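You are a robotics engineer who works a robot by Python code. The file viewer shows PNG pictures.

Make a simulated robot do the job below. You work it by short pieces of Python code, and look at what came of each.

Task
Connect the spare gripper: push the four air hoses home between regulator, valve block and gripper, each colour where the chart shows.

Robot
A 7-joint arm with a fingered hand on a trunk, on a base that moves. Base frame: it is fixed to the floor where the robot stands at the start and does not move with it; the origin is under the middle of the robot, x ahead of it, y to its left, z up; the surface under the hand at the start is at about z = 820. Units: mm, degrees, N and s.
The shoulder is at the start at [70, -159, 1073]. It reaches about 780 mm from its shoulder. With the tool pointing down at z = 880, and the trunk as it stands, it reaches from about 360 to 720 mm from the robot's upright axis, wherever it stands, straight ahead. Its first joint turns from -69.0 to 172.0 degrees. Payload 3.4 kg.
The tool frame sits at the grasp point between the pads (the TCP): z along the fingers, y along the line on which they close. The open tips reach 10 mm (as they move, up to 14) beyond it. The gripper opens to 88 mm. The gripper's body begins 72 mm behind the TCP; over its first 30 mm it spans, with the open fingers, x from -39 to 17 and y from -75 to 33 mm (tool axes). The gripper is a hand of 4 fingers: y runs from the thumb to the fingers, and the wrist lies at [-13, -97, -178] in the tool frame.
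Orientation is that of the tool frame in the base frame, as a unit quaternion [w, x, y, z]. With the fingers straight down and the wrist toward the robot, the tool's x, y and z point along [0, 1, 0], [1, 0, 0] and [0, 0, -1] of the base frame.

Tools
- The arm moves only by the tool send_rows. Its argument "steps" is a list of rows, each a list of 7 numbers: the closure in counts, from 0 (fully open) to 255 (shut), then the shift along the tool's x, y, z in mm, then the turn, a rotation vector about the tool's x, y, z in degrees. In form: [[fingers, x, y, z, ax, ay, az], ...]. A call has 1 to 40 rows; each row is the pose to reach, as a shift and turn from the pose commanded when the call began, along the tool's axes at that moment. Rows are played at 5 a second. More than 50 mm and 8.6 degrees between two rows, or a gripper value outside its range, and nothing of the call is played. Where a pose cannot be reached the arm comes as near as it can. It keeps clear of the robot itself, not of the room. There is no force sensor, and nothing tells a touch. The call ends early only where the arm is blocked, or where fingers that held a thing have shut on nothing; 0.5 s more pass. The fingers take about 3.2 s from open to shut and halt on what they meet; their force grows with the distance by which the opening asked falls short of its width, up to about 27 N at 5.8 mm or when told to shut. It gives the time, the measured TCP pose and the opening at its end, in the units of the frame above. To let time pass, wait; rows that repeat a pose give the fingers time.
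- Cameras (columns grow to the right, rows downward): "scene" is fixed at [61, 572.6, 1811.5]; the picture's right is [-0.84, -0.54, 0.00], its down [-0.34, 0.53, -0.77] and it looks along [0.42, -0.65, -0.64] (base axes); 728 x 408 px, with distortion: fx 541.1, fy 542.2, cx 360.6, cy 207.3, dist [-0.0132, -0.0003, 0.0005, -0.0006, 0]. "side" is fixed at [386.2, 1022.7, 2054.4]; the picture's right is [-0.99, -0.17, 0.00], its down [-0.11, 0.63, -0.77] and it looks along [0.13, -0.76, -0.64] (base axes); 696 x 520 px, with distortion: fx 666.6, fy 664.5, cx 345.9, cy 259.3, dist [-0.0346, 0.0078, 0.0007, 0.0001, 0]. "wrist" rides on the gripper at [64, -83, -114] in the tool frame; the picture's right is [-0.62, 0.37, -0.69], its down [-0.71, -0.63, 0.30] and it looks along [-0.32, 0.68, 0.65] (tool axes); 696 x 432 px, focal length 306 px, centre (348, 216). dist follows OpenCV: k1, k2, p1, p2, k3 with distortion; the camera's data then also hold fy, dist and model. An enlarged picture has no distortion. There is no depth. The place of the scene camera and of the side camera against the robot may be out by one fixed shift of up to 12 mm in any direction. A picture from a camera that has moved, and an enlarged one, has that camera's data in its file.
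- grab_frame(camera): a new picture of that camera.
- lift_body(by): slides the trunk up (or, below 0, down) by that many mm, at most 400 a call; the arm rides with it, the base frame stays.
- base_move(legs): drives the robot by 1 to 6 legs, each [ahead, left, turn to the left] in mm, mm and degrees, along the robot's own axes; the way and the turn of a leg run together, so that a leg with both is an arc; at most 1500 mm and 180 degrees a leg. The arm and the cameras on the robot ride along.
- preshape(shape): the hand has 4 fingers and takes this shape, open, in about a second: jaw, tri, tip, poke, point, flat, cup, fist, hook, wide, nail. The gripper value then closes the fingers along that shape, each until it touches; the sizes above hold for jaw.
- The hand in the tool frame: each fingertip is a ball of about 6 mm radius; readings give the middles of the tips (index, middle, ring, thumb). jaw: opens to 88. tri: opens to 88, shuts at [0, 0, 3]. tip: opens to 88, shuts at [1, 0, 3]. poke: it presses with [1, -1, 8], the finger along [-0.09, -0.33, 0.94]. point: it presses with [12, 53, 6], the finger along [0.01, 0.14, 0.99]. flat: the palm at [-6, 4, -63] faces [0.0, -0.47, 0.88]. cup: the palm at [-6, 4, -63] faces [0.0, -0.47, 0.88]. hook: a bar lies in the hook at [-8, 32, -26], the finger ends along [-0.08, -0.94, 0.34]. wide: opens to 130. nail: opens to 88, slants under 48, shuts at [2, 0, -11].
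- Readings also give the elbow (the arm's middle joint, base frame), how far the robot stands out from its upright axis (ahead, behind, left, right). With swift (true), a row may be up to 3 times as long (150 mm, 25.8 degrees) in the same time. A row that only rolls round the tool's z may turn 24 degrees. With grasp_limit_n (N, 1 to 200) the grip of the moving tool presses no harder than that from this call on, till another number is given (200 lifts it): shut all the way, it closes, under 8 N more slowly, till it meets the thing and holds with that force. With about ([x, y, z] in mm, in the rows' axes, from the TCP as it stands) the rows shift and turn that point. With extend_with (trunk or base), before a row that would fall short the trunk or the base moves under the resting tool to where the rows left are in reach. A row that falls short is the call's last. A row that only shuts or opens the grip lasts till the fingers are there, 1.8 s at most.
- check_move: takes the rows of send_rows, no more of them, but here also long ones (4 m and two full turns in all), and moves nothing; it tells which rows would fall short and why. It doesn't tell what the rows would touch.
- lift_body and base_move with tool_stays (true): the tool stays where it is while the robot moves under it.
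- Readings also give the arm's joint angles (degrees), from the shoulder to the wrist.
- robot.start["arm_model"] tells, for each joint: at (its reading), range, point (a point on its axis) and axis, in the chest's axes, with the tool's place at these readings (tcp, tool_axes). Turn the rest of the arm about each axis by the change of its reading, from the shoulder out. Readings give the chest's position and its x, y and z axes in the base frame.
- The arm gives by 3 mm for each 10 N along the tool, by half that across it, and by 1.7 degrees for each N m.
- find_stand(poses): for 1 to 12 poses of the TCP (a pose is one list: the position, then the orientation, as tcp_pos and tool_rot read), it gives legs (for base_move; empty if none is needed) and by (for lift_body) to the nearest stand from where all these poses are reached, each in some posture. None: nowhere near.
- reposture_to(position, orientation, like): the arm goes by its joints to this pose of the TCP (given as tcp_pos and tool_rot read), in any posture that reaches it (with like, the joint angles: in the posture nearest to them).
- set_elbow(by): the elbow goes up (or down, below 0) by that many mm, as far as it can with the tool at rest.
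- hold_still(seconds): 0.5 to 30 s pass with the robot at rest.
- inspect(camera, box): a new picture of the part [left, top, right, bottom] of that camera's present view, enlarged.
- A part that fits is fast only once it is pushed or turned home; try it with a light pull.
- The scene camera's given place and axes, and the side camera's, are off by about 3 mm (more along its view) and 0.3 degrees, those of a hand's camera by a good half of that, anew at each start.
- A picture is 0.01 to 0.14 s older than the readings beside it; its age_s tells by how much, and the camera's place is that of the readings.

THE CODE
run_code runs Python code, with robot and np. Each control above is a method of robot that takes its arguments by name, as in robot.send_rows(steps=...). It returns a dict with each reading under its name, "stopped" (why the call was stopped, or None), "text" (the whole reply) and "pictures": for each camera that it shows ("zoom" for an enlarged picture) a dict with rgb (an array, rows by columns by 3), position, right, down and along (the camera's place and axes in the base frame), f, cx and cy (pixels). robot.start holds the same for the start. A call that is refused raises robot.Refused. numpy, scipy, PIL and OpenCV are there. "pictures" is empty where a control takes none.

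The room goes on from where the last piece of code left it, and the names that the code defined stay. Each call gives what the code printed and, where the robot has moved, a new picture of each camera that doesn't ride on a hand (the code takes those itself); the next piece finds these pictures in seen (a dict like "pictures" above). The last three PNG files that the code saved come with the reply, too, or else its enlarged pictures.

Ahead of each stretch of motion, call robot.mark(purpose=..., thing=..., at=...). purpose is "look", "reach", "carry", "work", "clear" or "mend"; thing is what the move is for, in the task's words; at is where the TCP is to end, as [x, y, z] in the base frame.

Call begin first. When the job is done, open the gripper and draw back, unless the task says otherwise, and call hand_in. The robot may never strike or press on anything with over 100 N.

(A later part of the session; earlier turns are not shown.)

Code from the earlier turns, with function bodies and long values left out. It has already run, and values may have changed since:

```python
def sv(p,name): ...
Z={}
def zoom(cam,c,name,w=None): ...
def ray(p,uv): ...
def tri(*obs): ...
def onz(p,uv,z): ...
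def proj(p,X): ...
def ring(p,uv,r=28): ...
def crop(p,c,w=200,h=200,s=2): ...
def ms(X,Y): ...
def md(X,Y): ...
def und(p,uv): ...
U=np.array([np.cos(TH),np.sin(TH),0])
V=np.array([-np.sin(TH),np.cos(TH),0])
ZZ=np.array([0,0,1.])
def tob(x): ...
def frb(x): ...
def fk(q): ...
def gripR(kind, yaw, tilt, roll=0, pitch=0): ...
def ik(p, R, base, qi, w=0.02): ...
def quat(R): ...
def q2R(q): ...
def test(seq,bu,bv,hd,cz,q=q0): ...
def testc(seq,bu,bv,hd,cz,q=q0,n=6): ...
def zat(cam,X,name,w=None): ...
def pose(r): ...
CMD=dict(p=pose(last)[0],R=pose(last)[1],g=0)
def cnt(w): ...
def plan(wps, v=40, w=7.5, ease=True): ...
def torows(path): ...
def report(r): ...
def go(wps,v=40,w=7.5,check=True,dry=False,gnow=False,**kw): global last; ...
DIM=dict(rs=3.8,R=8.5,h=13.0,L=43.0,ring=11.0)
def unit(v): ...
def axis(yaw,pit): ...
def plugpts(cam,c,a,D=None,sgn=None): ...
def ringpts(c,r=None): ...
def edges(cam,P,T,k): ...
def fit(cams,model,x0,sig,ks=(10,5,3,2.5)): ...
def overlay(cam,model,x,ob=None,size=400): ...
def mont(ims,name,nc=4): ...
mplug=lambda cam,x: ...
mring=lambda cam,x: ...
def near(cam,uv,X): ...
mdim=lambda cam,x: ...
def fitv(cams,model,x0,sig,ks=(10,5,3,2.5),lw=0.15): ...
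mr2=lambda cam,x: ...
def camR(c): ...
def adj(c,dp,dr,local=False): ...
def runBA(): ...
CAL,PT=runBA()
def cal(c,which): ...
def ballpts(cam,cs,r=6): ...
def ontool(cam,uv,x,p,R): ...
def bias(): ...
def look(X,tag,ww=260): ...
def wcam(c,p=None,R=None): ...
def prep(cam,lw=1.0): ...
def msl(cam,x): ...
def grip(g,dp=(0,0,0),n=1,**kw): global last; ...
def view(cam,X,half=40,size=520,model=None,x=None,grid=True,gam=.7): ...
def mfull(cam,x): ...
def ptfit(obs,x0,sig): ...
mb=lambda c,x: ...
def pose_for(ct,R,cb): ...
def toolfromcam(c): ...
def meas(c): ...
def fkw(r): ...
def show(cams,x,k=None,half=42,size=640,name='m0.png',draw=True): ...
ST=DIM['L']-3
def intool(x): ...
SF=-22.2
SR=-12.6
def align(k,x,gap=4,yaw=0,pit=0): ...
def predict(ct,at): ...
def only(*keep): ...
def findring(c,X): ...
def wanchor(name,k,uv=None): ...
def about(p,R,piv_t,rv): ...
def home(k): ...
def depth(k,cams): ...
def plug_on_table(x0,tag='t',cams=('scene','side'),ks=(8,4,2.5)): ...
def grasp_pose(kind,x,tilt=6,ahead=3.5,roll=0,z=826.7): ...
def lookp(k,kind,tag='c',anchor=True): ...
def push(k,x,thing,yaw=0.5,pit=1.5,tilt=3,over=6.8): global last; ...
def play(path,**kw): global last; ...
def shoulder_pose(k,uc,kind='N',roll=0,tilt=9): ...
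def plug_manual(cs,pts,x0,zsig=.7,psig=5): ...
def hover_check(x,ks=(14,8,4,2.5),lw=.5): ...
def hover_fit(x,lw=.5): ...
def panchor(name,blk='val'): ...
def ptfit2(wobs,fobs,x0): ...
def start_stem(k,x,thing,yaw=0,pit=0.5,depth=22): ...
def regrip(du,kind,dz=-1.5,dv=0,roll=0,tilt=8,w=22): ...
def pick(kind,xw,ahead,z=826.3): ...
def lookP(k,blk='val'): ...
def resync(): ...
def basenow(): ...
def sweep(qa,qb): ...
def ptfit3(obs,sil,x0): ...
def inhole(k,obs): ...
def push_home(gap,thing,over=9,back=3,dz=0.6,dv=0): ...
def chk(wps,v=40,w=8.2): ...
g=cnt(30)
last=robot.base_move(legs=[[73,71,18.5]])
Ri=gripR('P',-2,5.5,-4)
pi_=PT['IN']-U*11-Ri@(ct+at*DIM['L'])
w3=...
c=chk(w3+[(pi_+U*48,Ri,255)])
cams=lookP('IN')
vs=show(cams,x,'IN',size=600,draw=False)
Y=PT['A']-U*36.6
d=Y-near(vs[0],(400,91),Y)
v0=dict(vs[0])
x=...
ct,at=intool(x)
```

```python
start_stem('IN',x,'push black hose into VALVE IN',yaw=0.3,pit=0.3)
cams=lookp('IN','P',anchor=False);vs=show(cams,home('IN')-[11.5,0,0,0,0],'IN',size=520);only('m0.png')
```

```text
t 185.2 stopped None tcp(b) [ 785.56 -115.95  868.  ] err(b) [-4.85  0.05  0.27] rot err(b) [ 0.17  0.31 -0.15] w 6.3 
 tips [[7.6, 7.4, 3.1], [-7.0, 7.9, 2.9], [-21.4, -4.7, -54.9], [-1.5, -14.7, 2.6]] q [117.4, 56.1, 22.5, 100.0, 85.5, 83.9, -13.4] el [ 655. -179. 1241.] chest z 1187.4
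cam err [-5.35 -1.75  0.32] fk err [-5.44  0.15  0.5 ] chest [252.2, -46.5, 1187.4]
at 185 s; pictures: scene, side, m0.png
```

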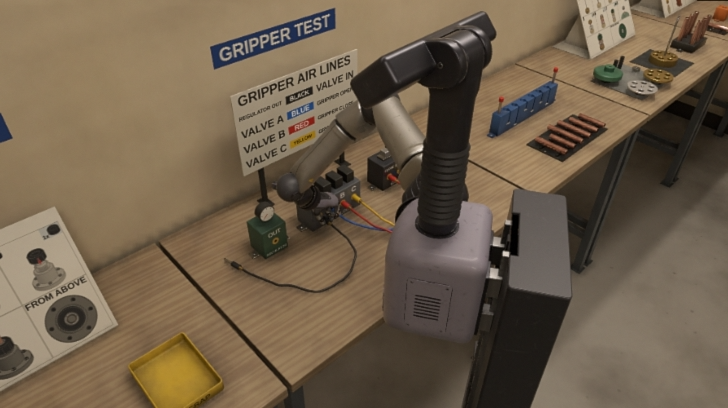

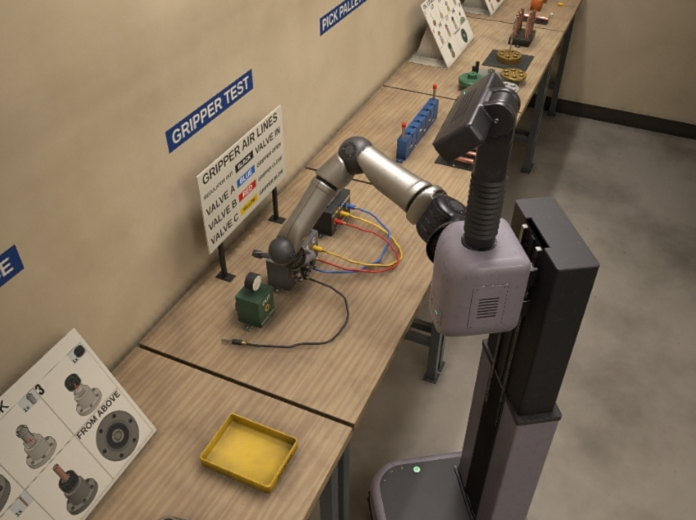

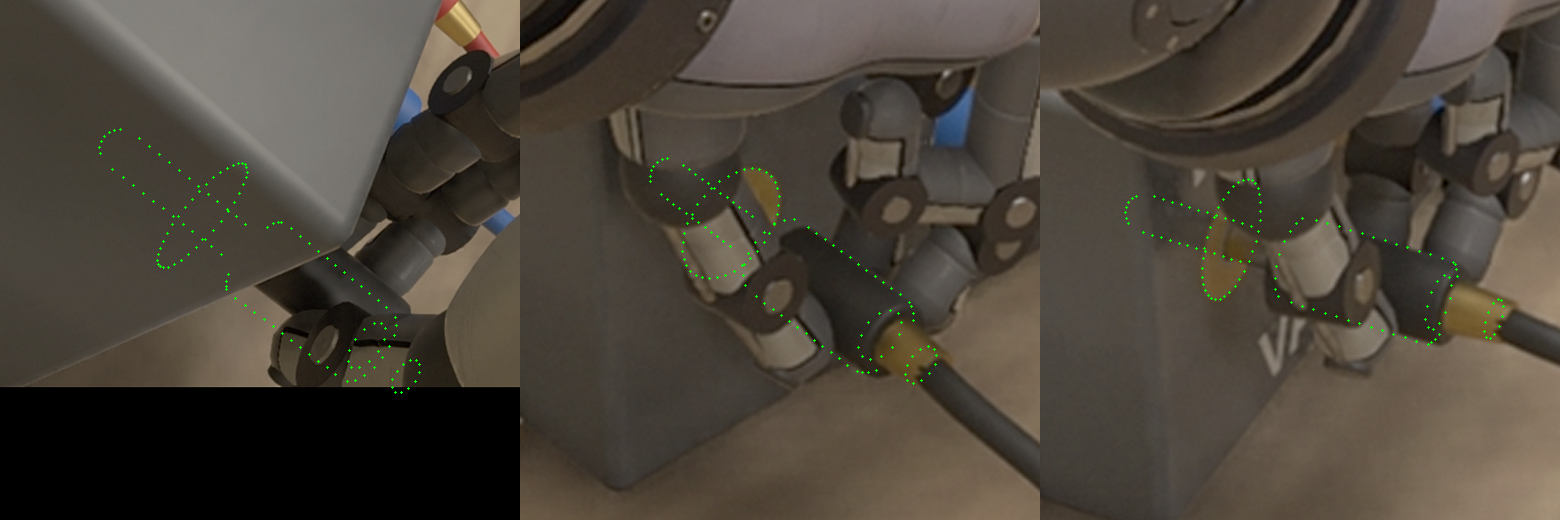

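```python
xx=inhole('IN',[(vs[1],SF,(411,374)),(vs[2],SF,(470,325)),(vs[1],SR,(372,341)),(vs[2],SR,(413,305))])
gap=800.48-xx[0]
regrip(xx[0]-15.6-tob(CMD['p'])[0],'P',dz=-0.3,dv=1.5,roll=-5,w=21)
cams=lookp('IN','P',anchor=False);vs=show(cams,home('IN')-[gap,0,0,0,0],'IN',size=520);only('m0.png')
```

```text
gap,yaw,pitch [14.75  0.19  0.22] [ 0.06 -0.26 -0.35 -0.3   0.03  0.38  0.22  0.31  0.02  0.03]
t 186.9 stopped None tcp(b) [ 770.38 -115.96  866.9 ] err(b) [ 0.55 -1.49 -0.5 ] rot err(b) [ 0.23  0.11 -0.08] w 18.9 
 tips [[7.2, 16.5, 3.9], [-6.0, 15.8, 3.4], [-20.6, -6.3, -48.1], [0.3, -17.3, 3.4]] q [120.6, 57.3, 19.0, 109.8, 76.9, 83.7, -4.0] el [ 653. -189. 1247.] chest z 1188.0
t 188.7 stopped None tcp(b) [ 769.04 -115.17  867.6 ] err(b) [-0.79 -0.71  0.2 ] rot err(b) [ 0.13  0.08 -0.33] w 3.0 
 tips [[10.1, 6.1, 4.2], [-7.3, 5.3, 1.9], [-21.2, -6.2, -52.5], [-1.0, -11.1, 2.0]] q [120.6, 57.3, 19.0, 109.9, 76.9, 83.8, -3.9] el [ 653. -189. 1247.] chest z 1188.0
cam err [-0.17 -1.75  0.53] fk err [-1.42 -1.28  1.44] chest [253.3, -48.2, 1188.0]
at 189 s; pictures: scene, side, m0.png
```

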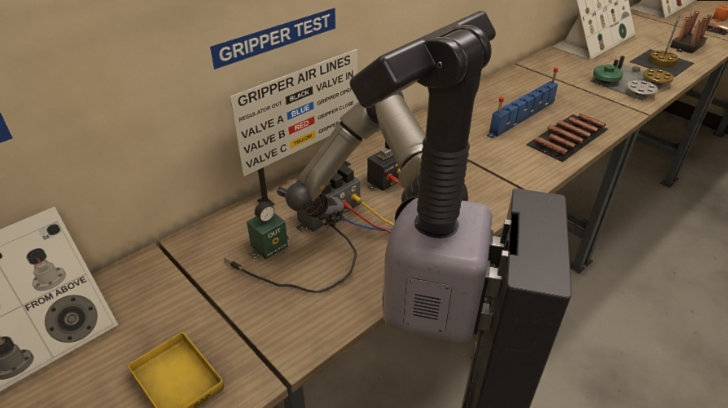

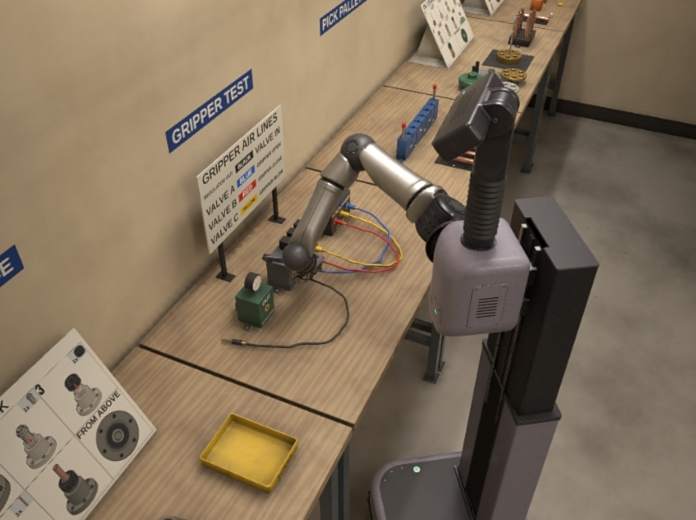

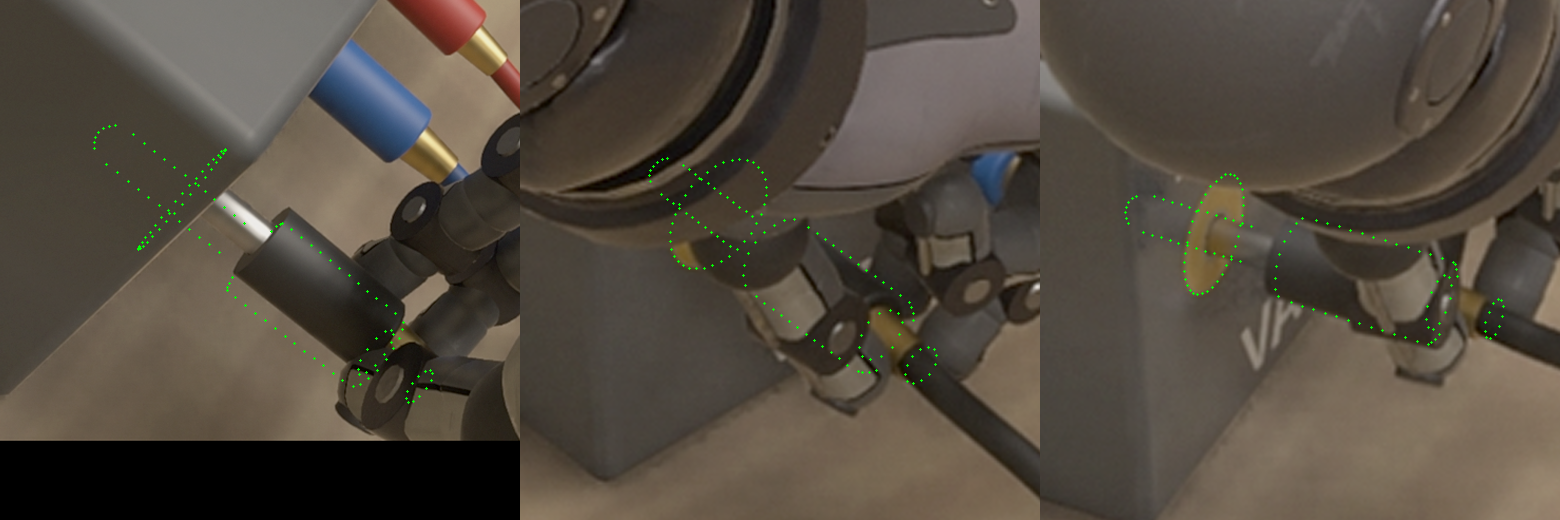

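```python
push_home(13.7,'push black hose home in VALVE IN, light pull',over=9.3,dz=0.3)
cams=lookp('IN','P',anchor=False);vs=show(cams,home('IN'),'IN',size=520)
zoom('scene',(240,262),'s_t');zoom('side',(245,335),'d_t');only('m0.png','s_t.png','d_t.png')
```

```text
t 191.1 stopped None tcp(b) [ 781.71 -117.05  867.8 ] err(b) [ 1.19 -2.59  0.1 ] rot err(b) [ 0.16 -0.04 -0.44] w 0.0 
 tips [[12.2, 4.8, 3.7], [-8.8, 3.0, 3.6], [-20.7, -4.0, -55.1], [-1.6, -10.9, 2.4]] q [119.3, 57.3, 20.5, 107.1, 77.1, 83.8, -5.9] el [ 653. -186. 1243.] chest z 1189.1
cam err [ 1.19 -2.48  0.28] fk err [ 2.   -1.81  2.  ] chest [255.6, -48.8, 1189.1]
at 191 s; pictures: scene, side, m0.png, s_t.png, d_t.png
```

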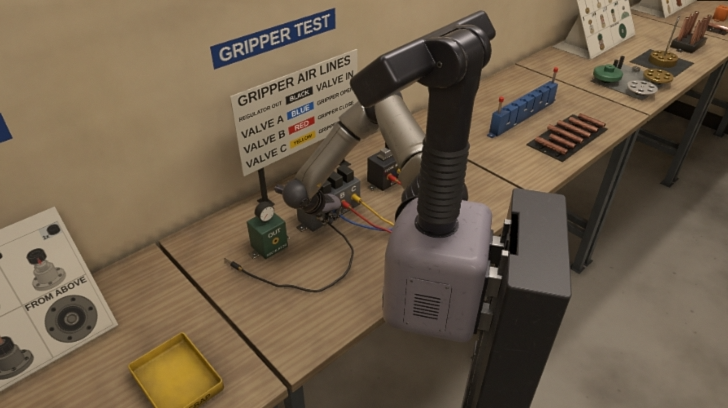

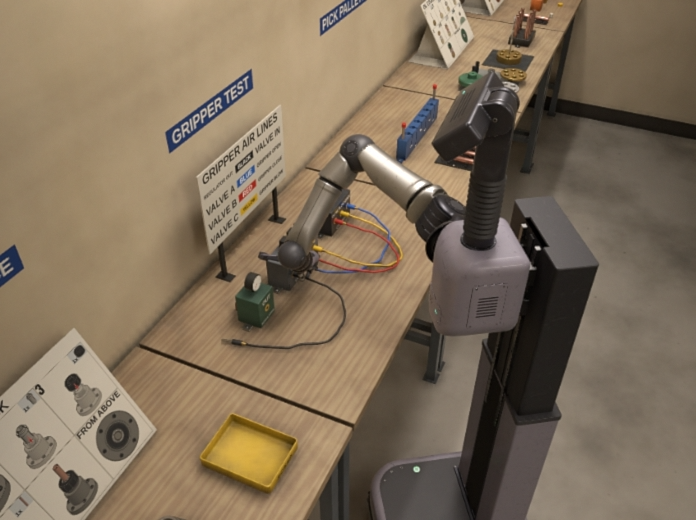

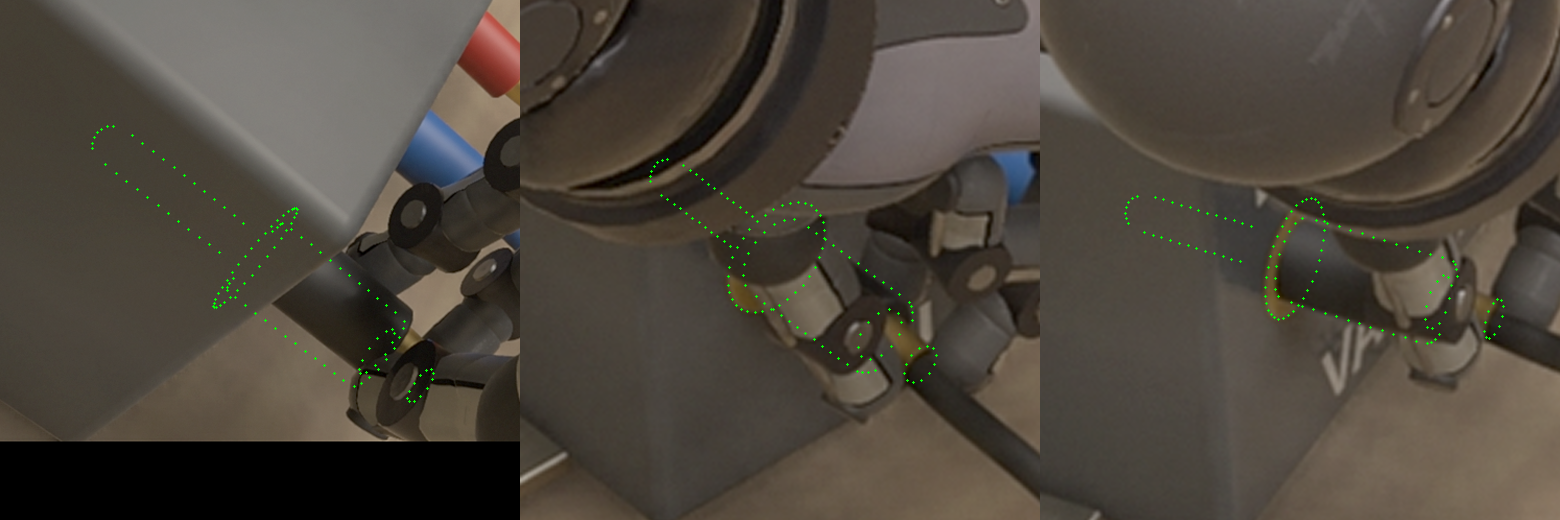

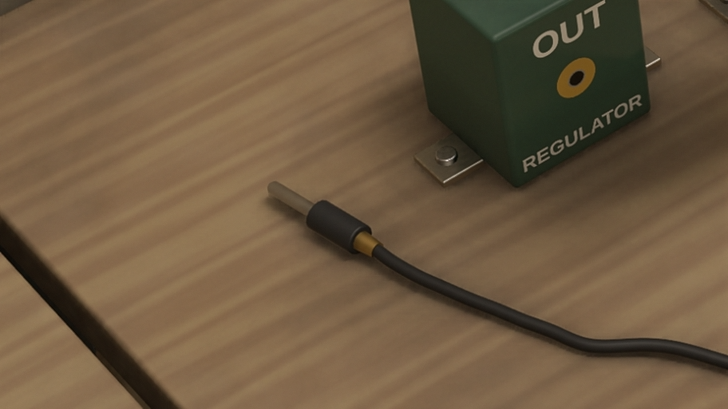

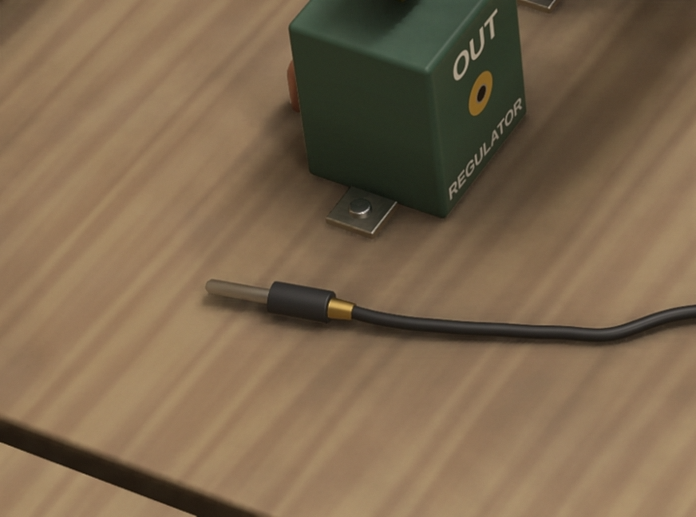

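```python
cs=[cal(Z['s_t'],'s_'),cal(Z['d_t'],'d_')]
xk=plug_manual(cs,[((377,249),(338,226),(275,189)),((353,313),(301,302),(212,287))],[843,160,826,12,0])
pg,Rg=grasp_pose('P',xk,tilt=4,roll=-1,ahead=4,z=825.3)
wp=[(CMD['p']+ZZ*28-U*4,CMD['R'],cnt(21),16),(frb([742,-70,903]),gripR('P',2,6,-2),g),(frb([748,115,897]),gripR('P',9,5,-1),g),(frb([795,152,875]),Rg,g),(pg+ZZ*22,Rg,g,28)]
c=chk(wp+[(pg,Rg,g)]);print(c);assert c[1].startswith('every')
robot.mark(purpose='clear',thing='black hose at VALVE IN',at=(CMD['p']+ZZ*30).tolist())
grip(cnt(21))
robot.mark(purpose='reach',thing='black hose, regulator end',at=pg.tolist())
go(wp,v=36)
cams=look(frb(xk[:3])+[0,0,8],'a',ww=200);xw=hover_fit(xk,lw=1)
```

```text
manual [841.7  143.77 825.51  10.83  -0.52] 0.9
(13, 'every row is in reach')
t 192.3 stopped None tcp(b) [ 780.71 -115.97  867.1 ] err(b) [ 0.19 -1.5  -0.6 ] rot err(b) [ 0.12  0.09 -0.09] w 19.7 
 tips [[7.0, 17.6, 2.9], [-7.1, 17.5, 4.2], [-20.9, -6.5, -46.6], [0.0, -17.8, 2.9]] q [119.2, 57.3, 20.5, 107.4, 76.9, 83.7, -5.8] el [ 653. -186. 1243.] chest z 1188.1
t 195.4 stopped None tcp(b) [836.21 142.4  849.8 ] err(b) [-1.35 -0.63 -0.49] rot err(b) [0.08 0.09 0.1 ] w 28.9 
 tips [[7.0, 20.5, 3.5], [-6.5, 21.8, 3.6], [-20.9, -6.5, -46.6], [-0.1, -20.7, 2.2]] q [93.5, 16.1, 43.2, 59.4, 96.7, 85.0, -26.2] el [ 666.   22. 1184.] chest z 1188.6
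wrist [842.06 144.04 825.73  11.79  -0.53] (13, 16) diff [ 0.36  0.28  0.21  0.96 -0.01]
at 195 s; pictures: scene, side, m0.png
```

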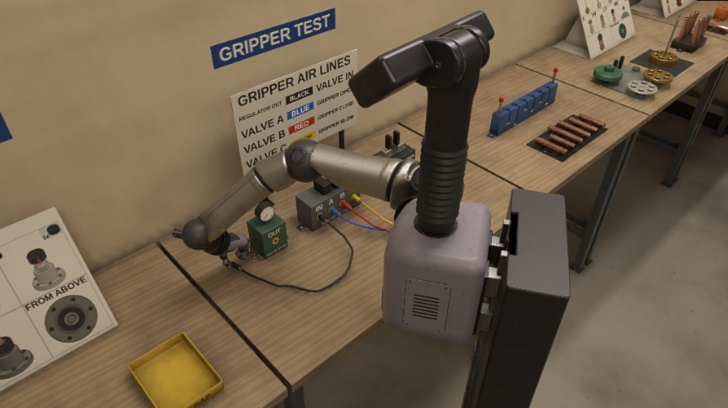

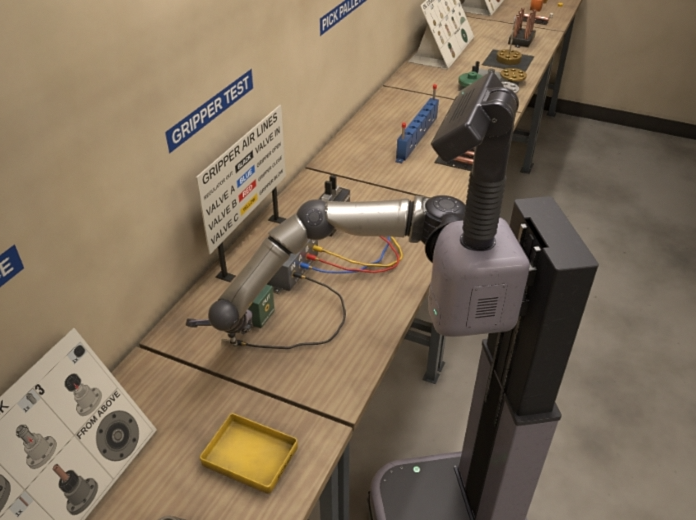

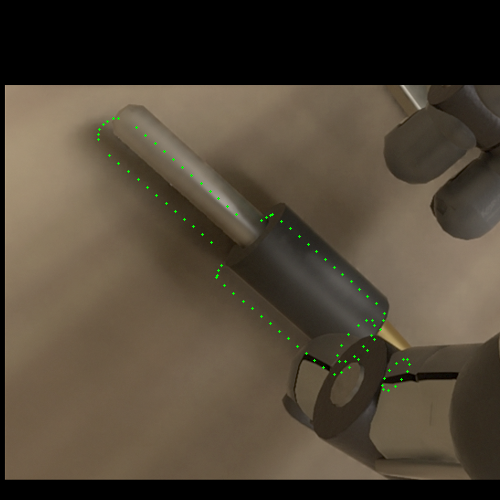

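```python
c=wcam(Z['w_a']);v=show([c],xw,size=500,draw=False)[0]
xw,e=ptfit([(v,ST,(133,125)),(v,13.8,(252,235))],np.r_[xw[:2],825,xw[3],-.5],[10,10,.05,5,.05]);print(xw,e)
show([c],xw,size=500)
pick('P',xw,4,z=825.4)
cams=look(frb(xk[:3])+[0,0,8],'b',ww=200);only('m0.png','w_b.png')
```

```text
[841.83 141.6  825.     9.63  -0.5 ] [ 0.05  0.07 -0.07 -0.07]
t 196.7 stopped None tcp(b) [838.36 139.65 829.4 ] err(b) [ 0.7  -1.29  1.01] rot err(b) [ 0.14 -0.03  0.16] w 29.2 
 tips [[7.0, 20.5, 3.5], [-6.5, 21.8, 3.6], [-20.9, -6.5, -46.6], [-0.1, -20.7, 2.2]] q [90.2, 14.8, 43.1, 55.3, 96.7, 83.9, -26.3] el [ 660.   29. 1168.] chest z 1188.1
t 199.0 stopped None tcp(b) [838.04 140.09 829.3 ] err(b) [ 0.38 -0.86  0.91] rot err(b) [0.37 0.02 0.17] w 7.0 
 tips [[9.0, 5.6, 3.7], [-6.9, 8.3, 2.5], [-21.3, -5.5, -51.8], [0.2, -14.1, 2.8]] q [90.2, 14.9, 43.1, 55.5, 96.7, 83.8, -26.2] el [ 660.   29. 1168.] chest z 1188.0
at 199 s; pictures: scene, side, m0.png, w_b.png
```

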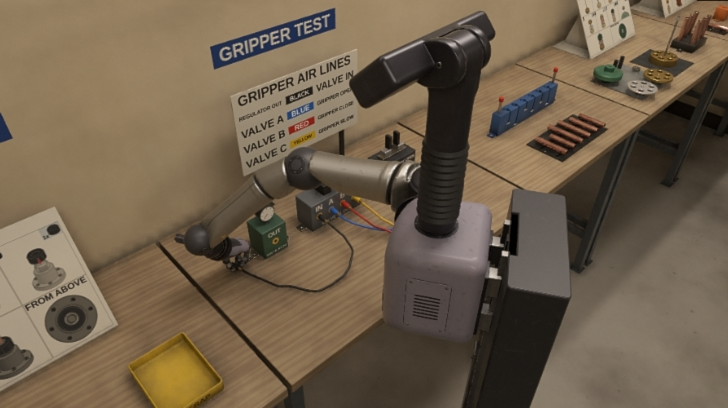

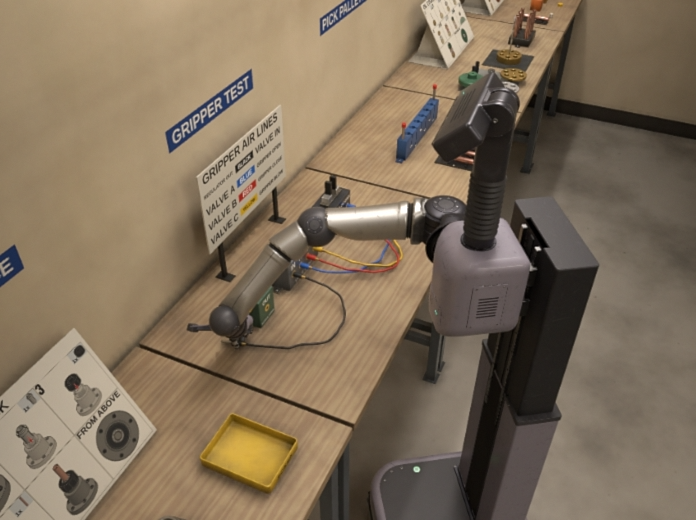

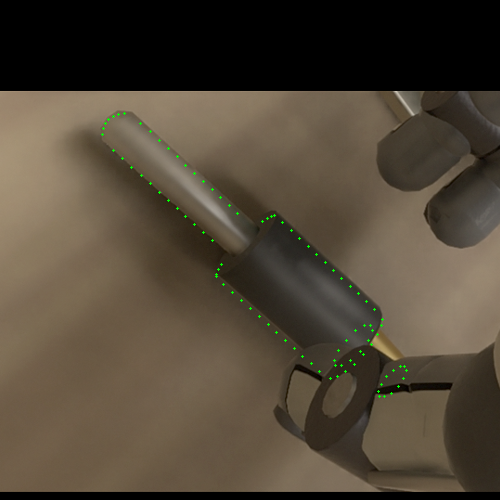

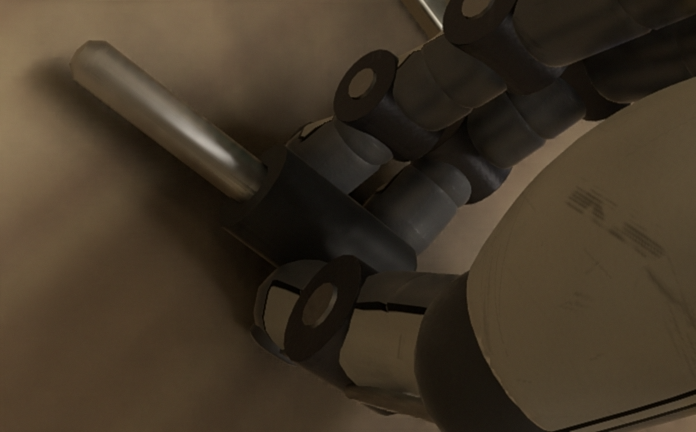

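```python
ct=np.array([3,-4.2,5.0]);at=unit([.99,-.09,.06])
Ri=gripR('P',-5,4,0);pi_=PT['OUT']-U*10-Ri@(ct+at*DIM['L'])
robot.mark(purpose='carry',thing='black hose to REGULATOR OUT',at=pi_.tolist())
go([(CMD['p']+ZZ*14,CMD['R'],255,8),(frb([790,135,866]),gripR('P',10,4),255,18),(frb([753,100,872]),gripR('P',6,4),255,18),(pi_,Ri,255,16)])
cams=lookP('OUT','reg');x=predict(ct,at);print(x);vs=show(cams,x,'OUT',size=600,draw=False);mont([cams[0]['ov']],'m1.png');only('m0.png','m1.png')
```

```text
t 202.1 stopped None tcp(b) [756.44  31.98 865.3 ] err(b) [-0.07  1.02 -2.86] rot err(b) [0.21 0.06 0.28] w 6.5 
 tips [[9.0, 5.6, 3.7], [-6.9, 8.3, 2.5], [-20.7, -3.4, -55.5], [0.4, -14.3, 3.5]] q [107.2, 38.2, 37.9, 97.9, 95.8, 84.9, 0.3] el [ 678.  -86. 1236.] chest z 1188.9
cam err [-1.58 -0.23 -1.58] fk err [-1.62 -0.01 -0.2 ] chest [254.6, -47.2, 1188.9]
cam u 819.1 edge offset [-0.21] (13, 13)
[760.21  34.85 863.38   0.19   0.53]
at 202 s; pictures: scene, side, m0.png, m1.png
```

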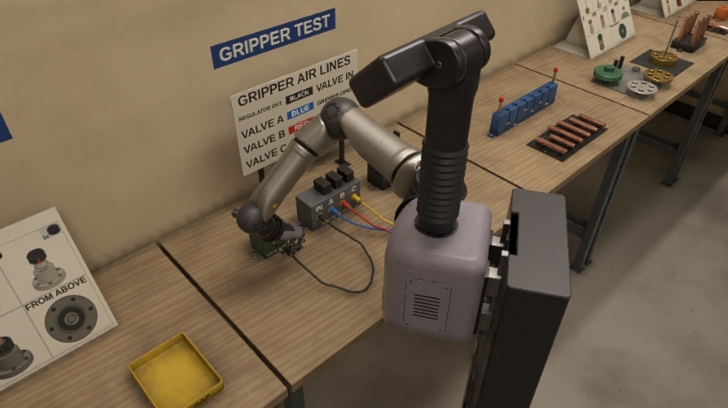

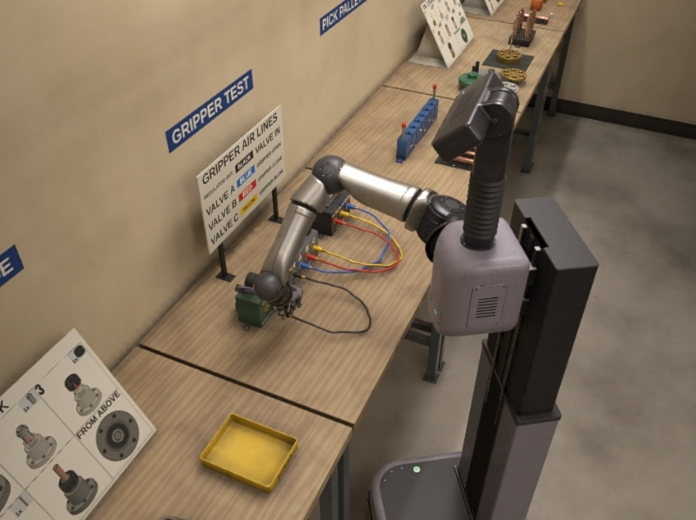

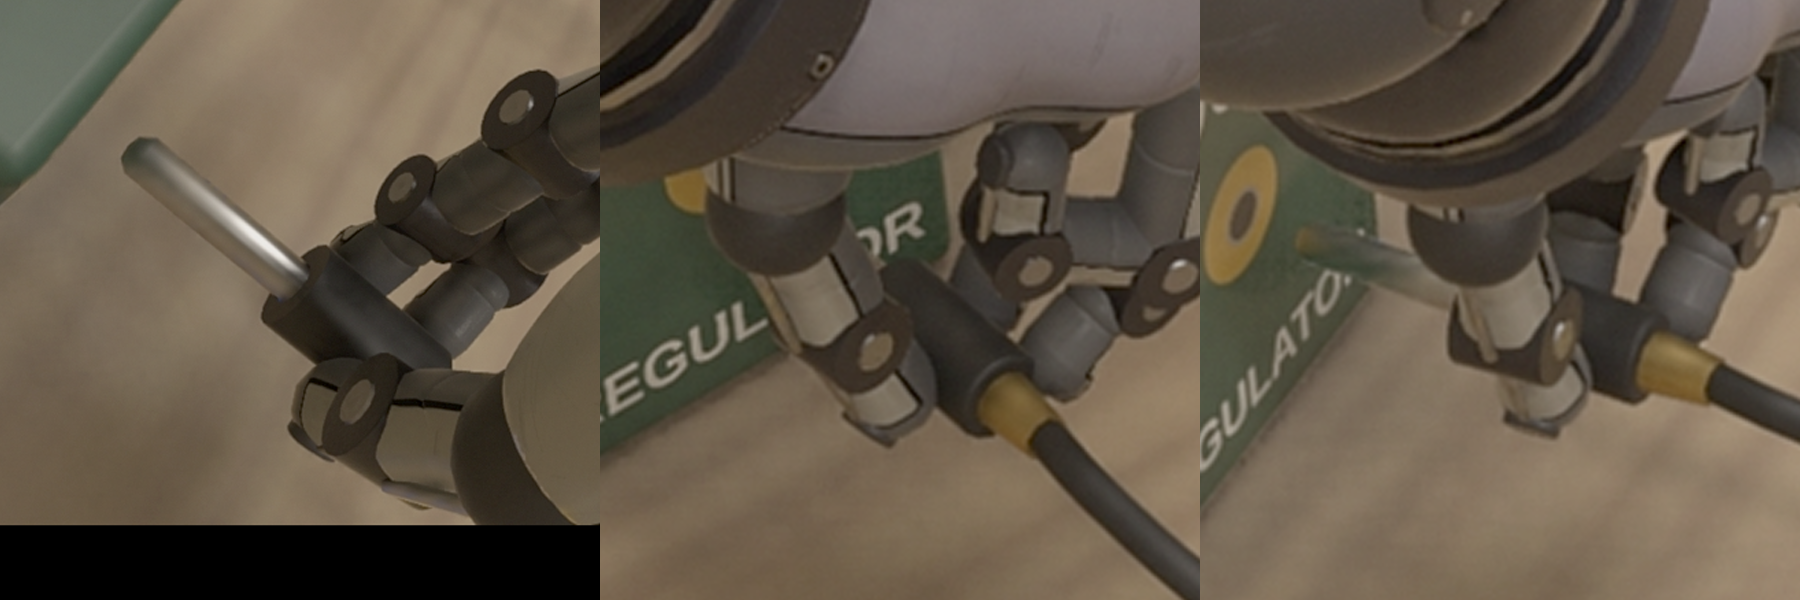

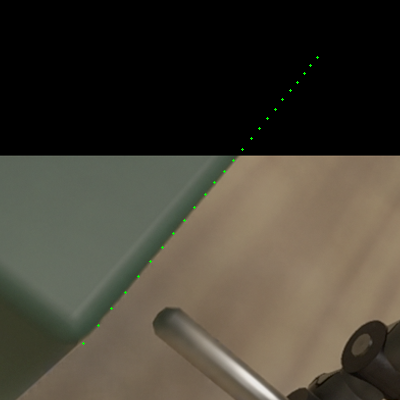

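```python
x=ptfit2([(vs[0],ST,(146,161)),(vs[0],13.8,(291,282))],[(vs[1],SR,(401,396)),(vs[1],SF,(444,436)),(vs[2],ST,(115,245)),(vs[2],SR,(449,360)),(vs[2],SF,(513,383))],x)
x=x+[.3,-.3,-.3,0,0]
ct,at=intool(x);_=show(cams,x,'OUT',size=600);only('m0.png')
```

```text
[760.66  35.67 862.47   0.13   1.72   0.12   2.38  -0.55] sd [0.27 0.34 0.43 0.55 0.64] res [-0.41 -0.07  0.29  0.07  0.03  0.34 -0.05 -0.06  0.03 -0.19  0.23  0.06 -0.17 -0.18]
tool c [ 3.61 -4.78  6.26] a [ 1.   -0.09  0.04] tip(b) [804.54  35.46 863.48]
at 202 s; pictures: m0.png
```

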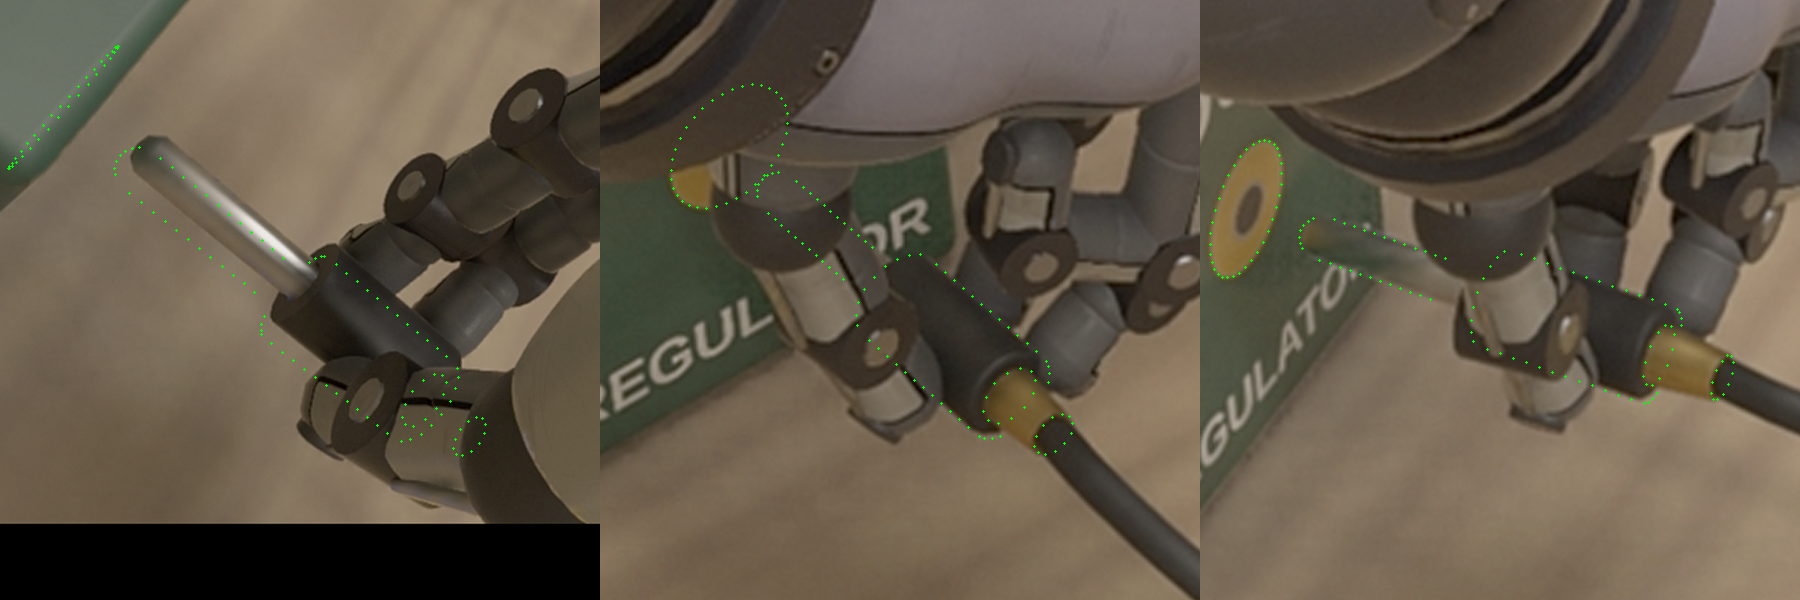

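```python
start_stem('OUT',x,'push black hose into REGULATOR OUT',yaw=0,pit=0.2)
cams=lookp('OUT','P',anchor=False);vs=show(cams,home('OUT')-[11.5,0,0,0,0],'OUT',size=520);only('m0.png')
```

```text
t 204.4 stopped None tcp(b) [782.82  30.23 869.  ] err(b) [-5.1  -0.36 -0.74] rot err(b) [-0.04  0.36 -0.05] w 6.8 
 tips [[7.7, 6.4, 4.1], [-6.9, 8.3, 2.5], [-20.7, -3.4, -55.5], [0.5, -13.7, 2.9]] q [105.5, 37.3, 38.6, 89.2, 98.0, 85.8, -7.6] el [ 681.  -83. 1229.] chest z 1187.5
cam err [-3.97 -1.69  0.36] fk err [-4.13  2.03 -1.07] chest [254.3, -44.4, 1187.5]
at 204 s; pictures: scene, side, m0.png
```

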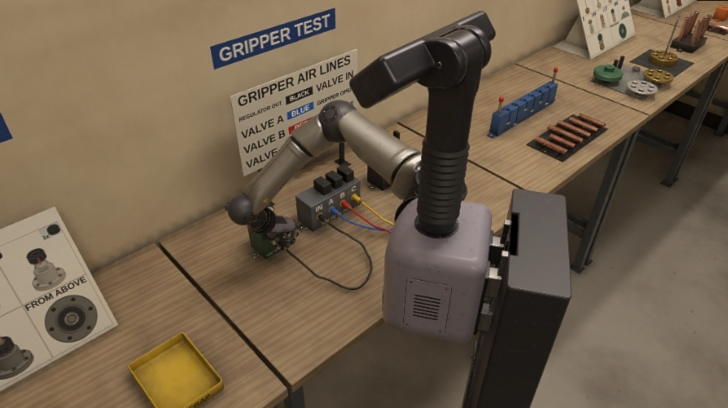

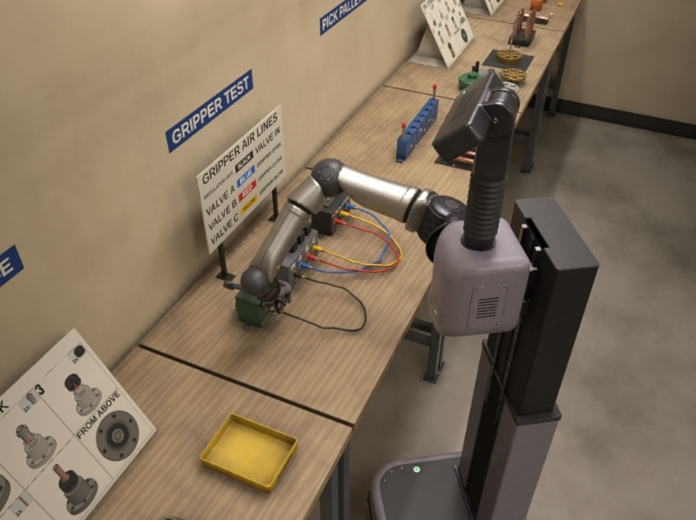

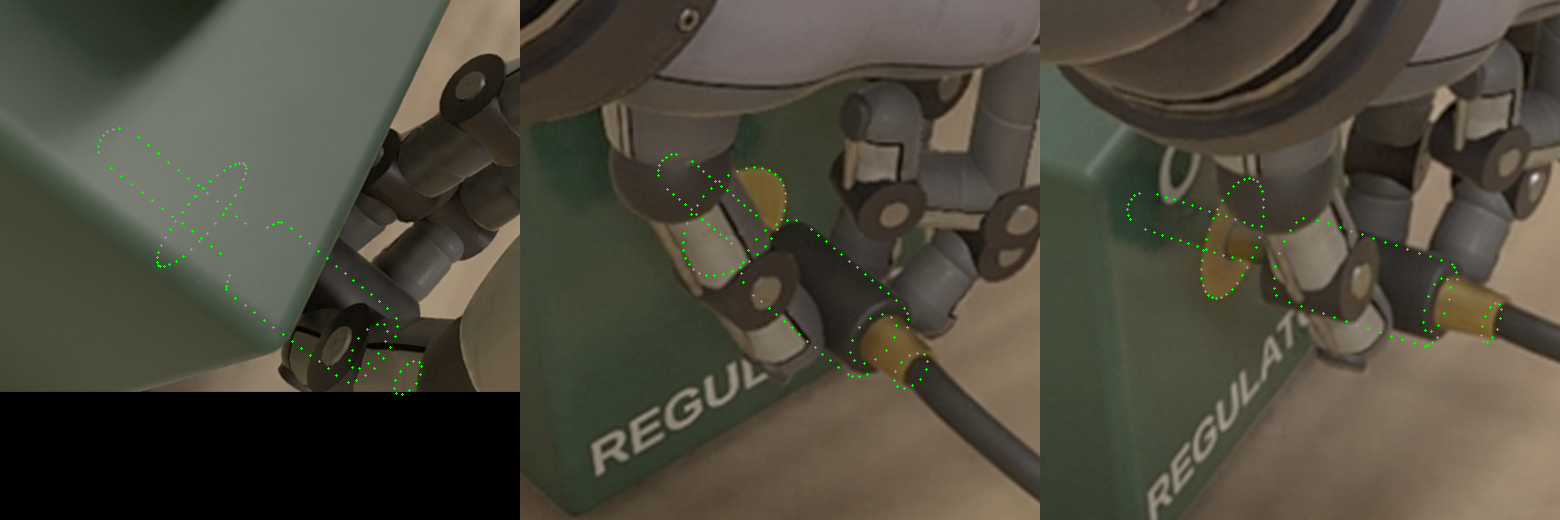

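```python
regrip(772.7-tob(CMD['p'])[0],'P',dz=-1.2,dv=1.0,roll=0,w=21)
t=np.array(last['fingertips']);assert 15<t[0,1]-t[3,1]<22
push_home(12,'push black hose home in REGULATOR OUT, light pull',over=9.3,dz=0.3)
cams=lookp('OUT','P',anchor=False);vs=show(cams,home('OUT'),'OUT',size=520)
ims=[]
for k in ['IN','A','B','C','CLOSE','BLOW','OPEN']:
    cam='scene' if k in ('IN','A','B','C') else 'side';n=('s_' if cam=='scene' else 'd_')+'f';zat(cam,PT[k],n)
    ims.append(view(cal(Z[n],n),PT[k]-U*14,30,400,lambda c,x:(mplug(c,x)[0][np.isin(mplug(c,x)[2],(0,2))],),home(k))['rgb'])
mont(ims,'m1.png');only('m0.png','m1.png')
```

```text
t 206.2 stopped None tcp(b) [771.46  31.84 867.8 ] err(b) [-0.95  0.24 -0.71] rot err(b) [0.08 0.36 0.04] w 19.8 
 tips [[7.2, 17.1, 4.0], [-7.2, 15.4, 2.3], [-21.6, -5.9, -47.1], [-0.7, -17.9, 2.5]] q [107.8, 37.3, 36.6, 97.7, 92.1, 83.8, 0.7] el [ 679.  -80. 1239.] chest z 1188.7
t 207.9 stopped None tcp(b) [770.67  30.49 868.1 ] err(b) [-1.74 -1.1  -0.41] rot err(b) [-0.03  0.46 -0.2 ] w 3.4 
 tips [[8.1, 6.3, 4.0], [-6.9, 4.4, 2.9], [-20.7, -5.5, -51.6], [-1.8, -11.9, 2.2]] q [107.9, 37.4, 36.6, 97.8, 92.1, 83.8, 0.7] el [ 679.  -80. 1239.] chest z 1188.7
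t 210.2 stopped None tcp(b) [781.37  29.86 871.4 ] err(b) [-0.04 -1.74  2.59] rot err(b) [-0.06 -0.35 -0.2 ] w 0.0 
 tips [[8.7, 2.7, 3.7], [-5.7, 1.5, 3.3], [-21.4, -4.6, -51.2], [-4.2, -12.9, 3.7]] q [107.9, 37.2, 36.5, 95.9, 92.0, 83.9, -0.5] el [ 680.  -84. 1241.] chest z 1188.3
cam err [-0.45 -2.16  2.75] fk err [-0.04 -1.68  3.25] chest [254.0, -47.7, 1188.3]
at 210 s; pictures: scene, side, m0.png, m1.png
```

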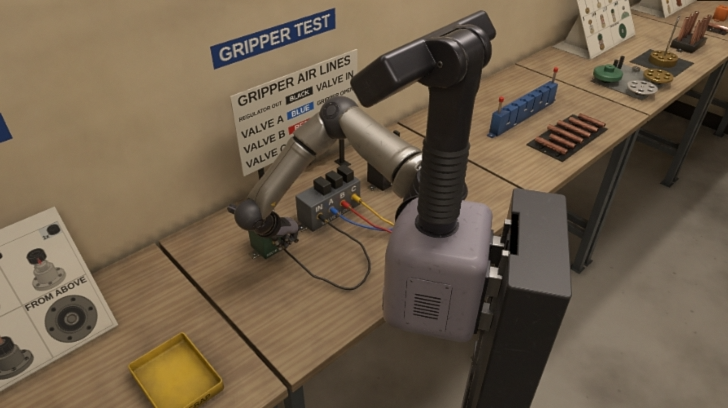

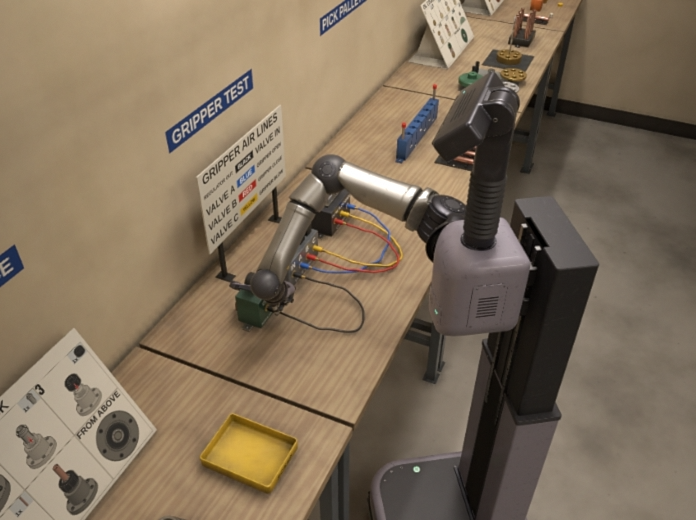

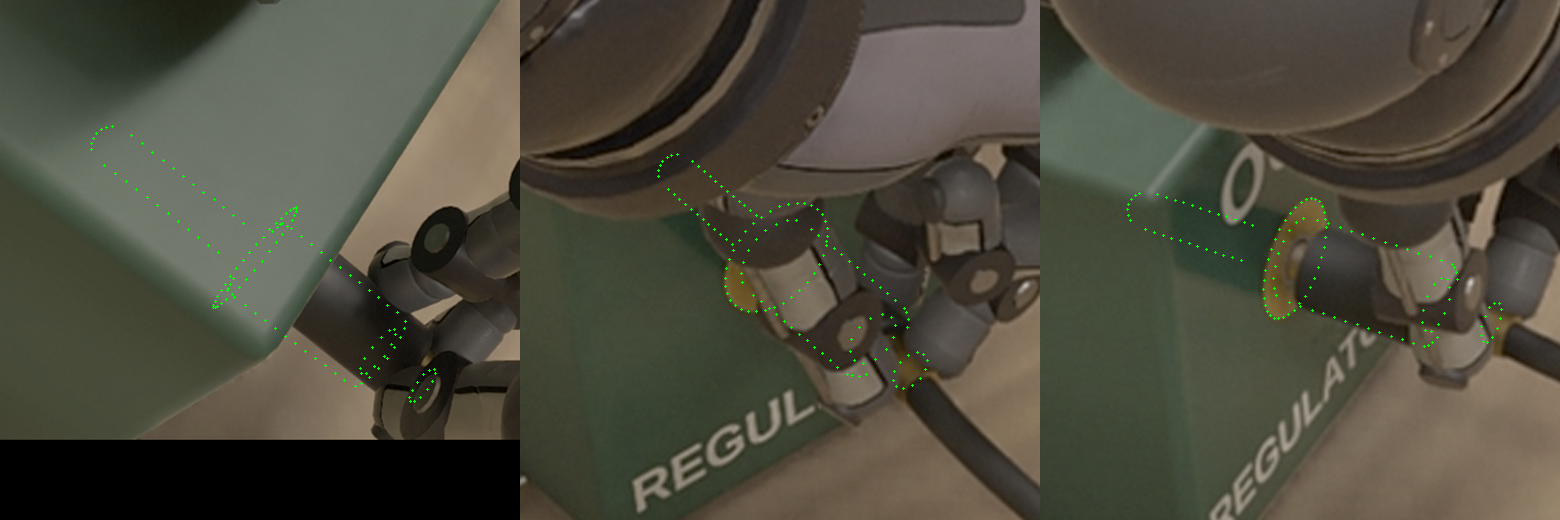

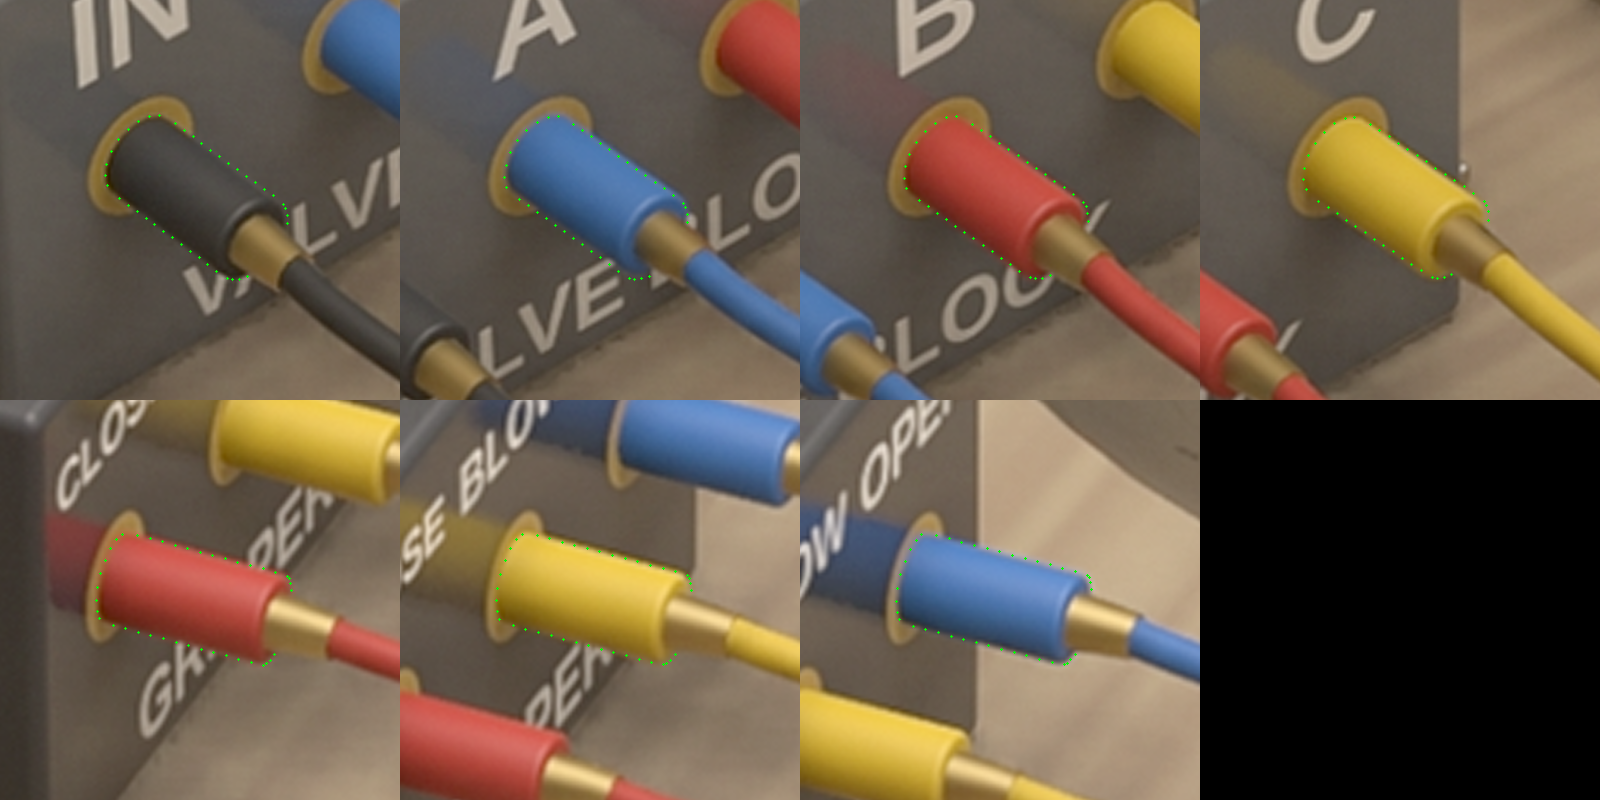

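```python
robot.mark(purpose='mend',thing='push black hose home in REGULATOR OUT',at=(CMD['p']+U*3.5-ZZ*2).tolist())
p,R=CMD['p'],CMD['R'];g2=cnt(20)
play([(p,R,g2),(p,R,g2),(p-ZZ*.7,R,g2),(p-ZZ*2.0-U*.4-V*.3,R,g2)])
grip(255,grasp_limit_n=18)
cams=lookp('OUT','P',anchor=False);vs=show(cams,home('OUT')-[3.5,0,0,0,0],'OUT',size=520);only('m0.png')
```

```text
t 212.0 stopped None tcp(b) [781.24  31.58 866.4 ] err(b) [ 0.22  0.28 -0.41] rot err(b) [ 0.03 -0.22 -0.08] w 21.1 
 tips [[6.9, 16.3, 3.1], [-7.7, 16.0, 3.0], [-21.3, -5.6, -46.1], [-0.2, -17.0, 3.3]] q [107.3, 37.0, 36.5, 95.8, 91.9, 83.3, -0.3] el [ 679.  -82. 1237.] chest z 1188.5
t 213.8 stopped None tcp(b) [781.12  31.24 866.4 ] err(b) [ 0.11 -0.06 -0.41] rot err(b) [ 0.03 -0.22 -0.08] w 3.1 
 tips [[7.4, 6.8, 4.2], [-7.3, 2.6, 2.8], [-21.2, -5.8, -51.0], [-3.1, -11.0, 2.4]] q [107.3, 36.9, 36.5, 95.8, 91.9, 83.3, -0.3] el [ 679.  -82. 1237.] chest z 1188.5
cam err [ 0.3  -1.08  0.5 ] fk err [-1.28  2.05  0.69] chest [254.9, -45.5, 1188.5]
at 214 s; pictures: scene, side, m0.png
```

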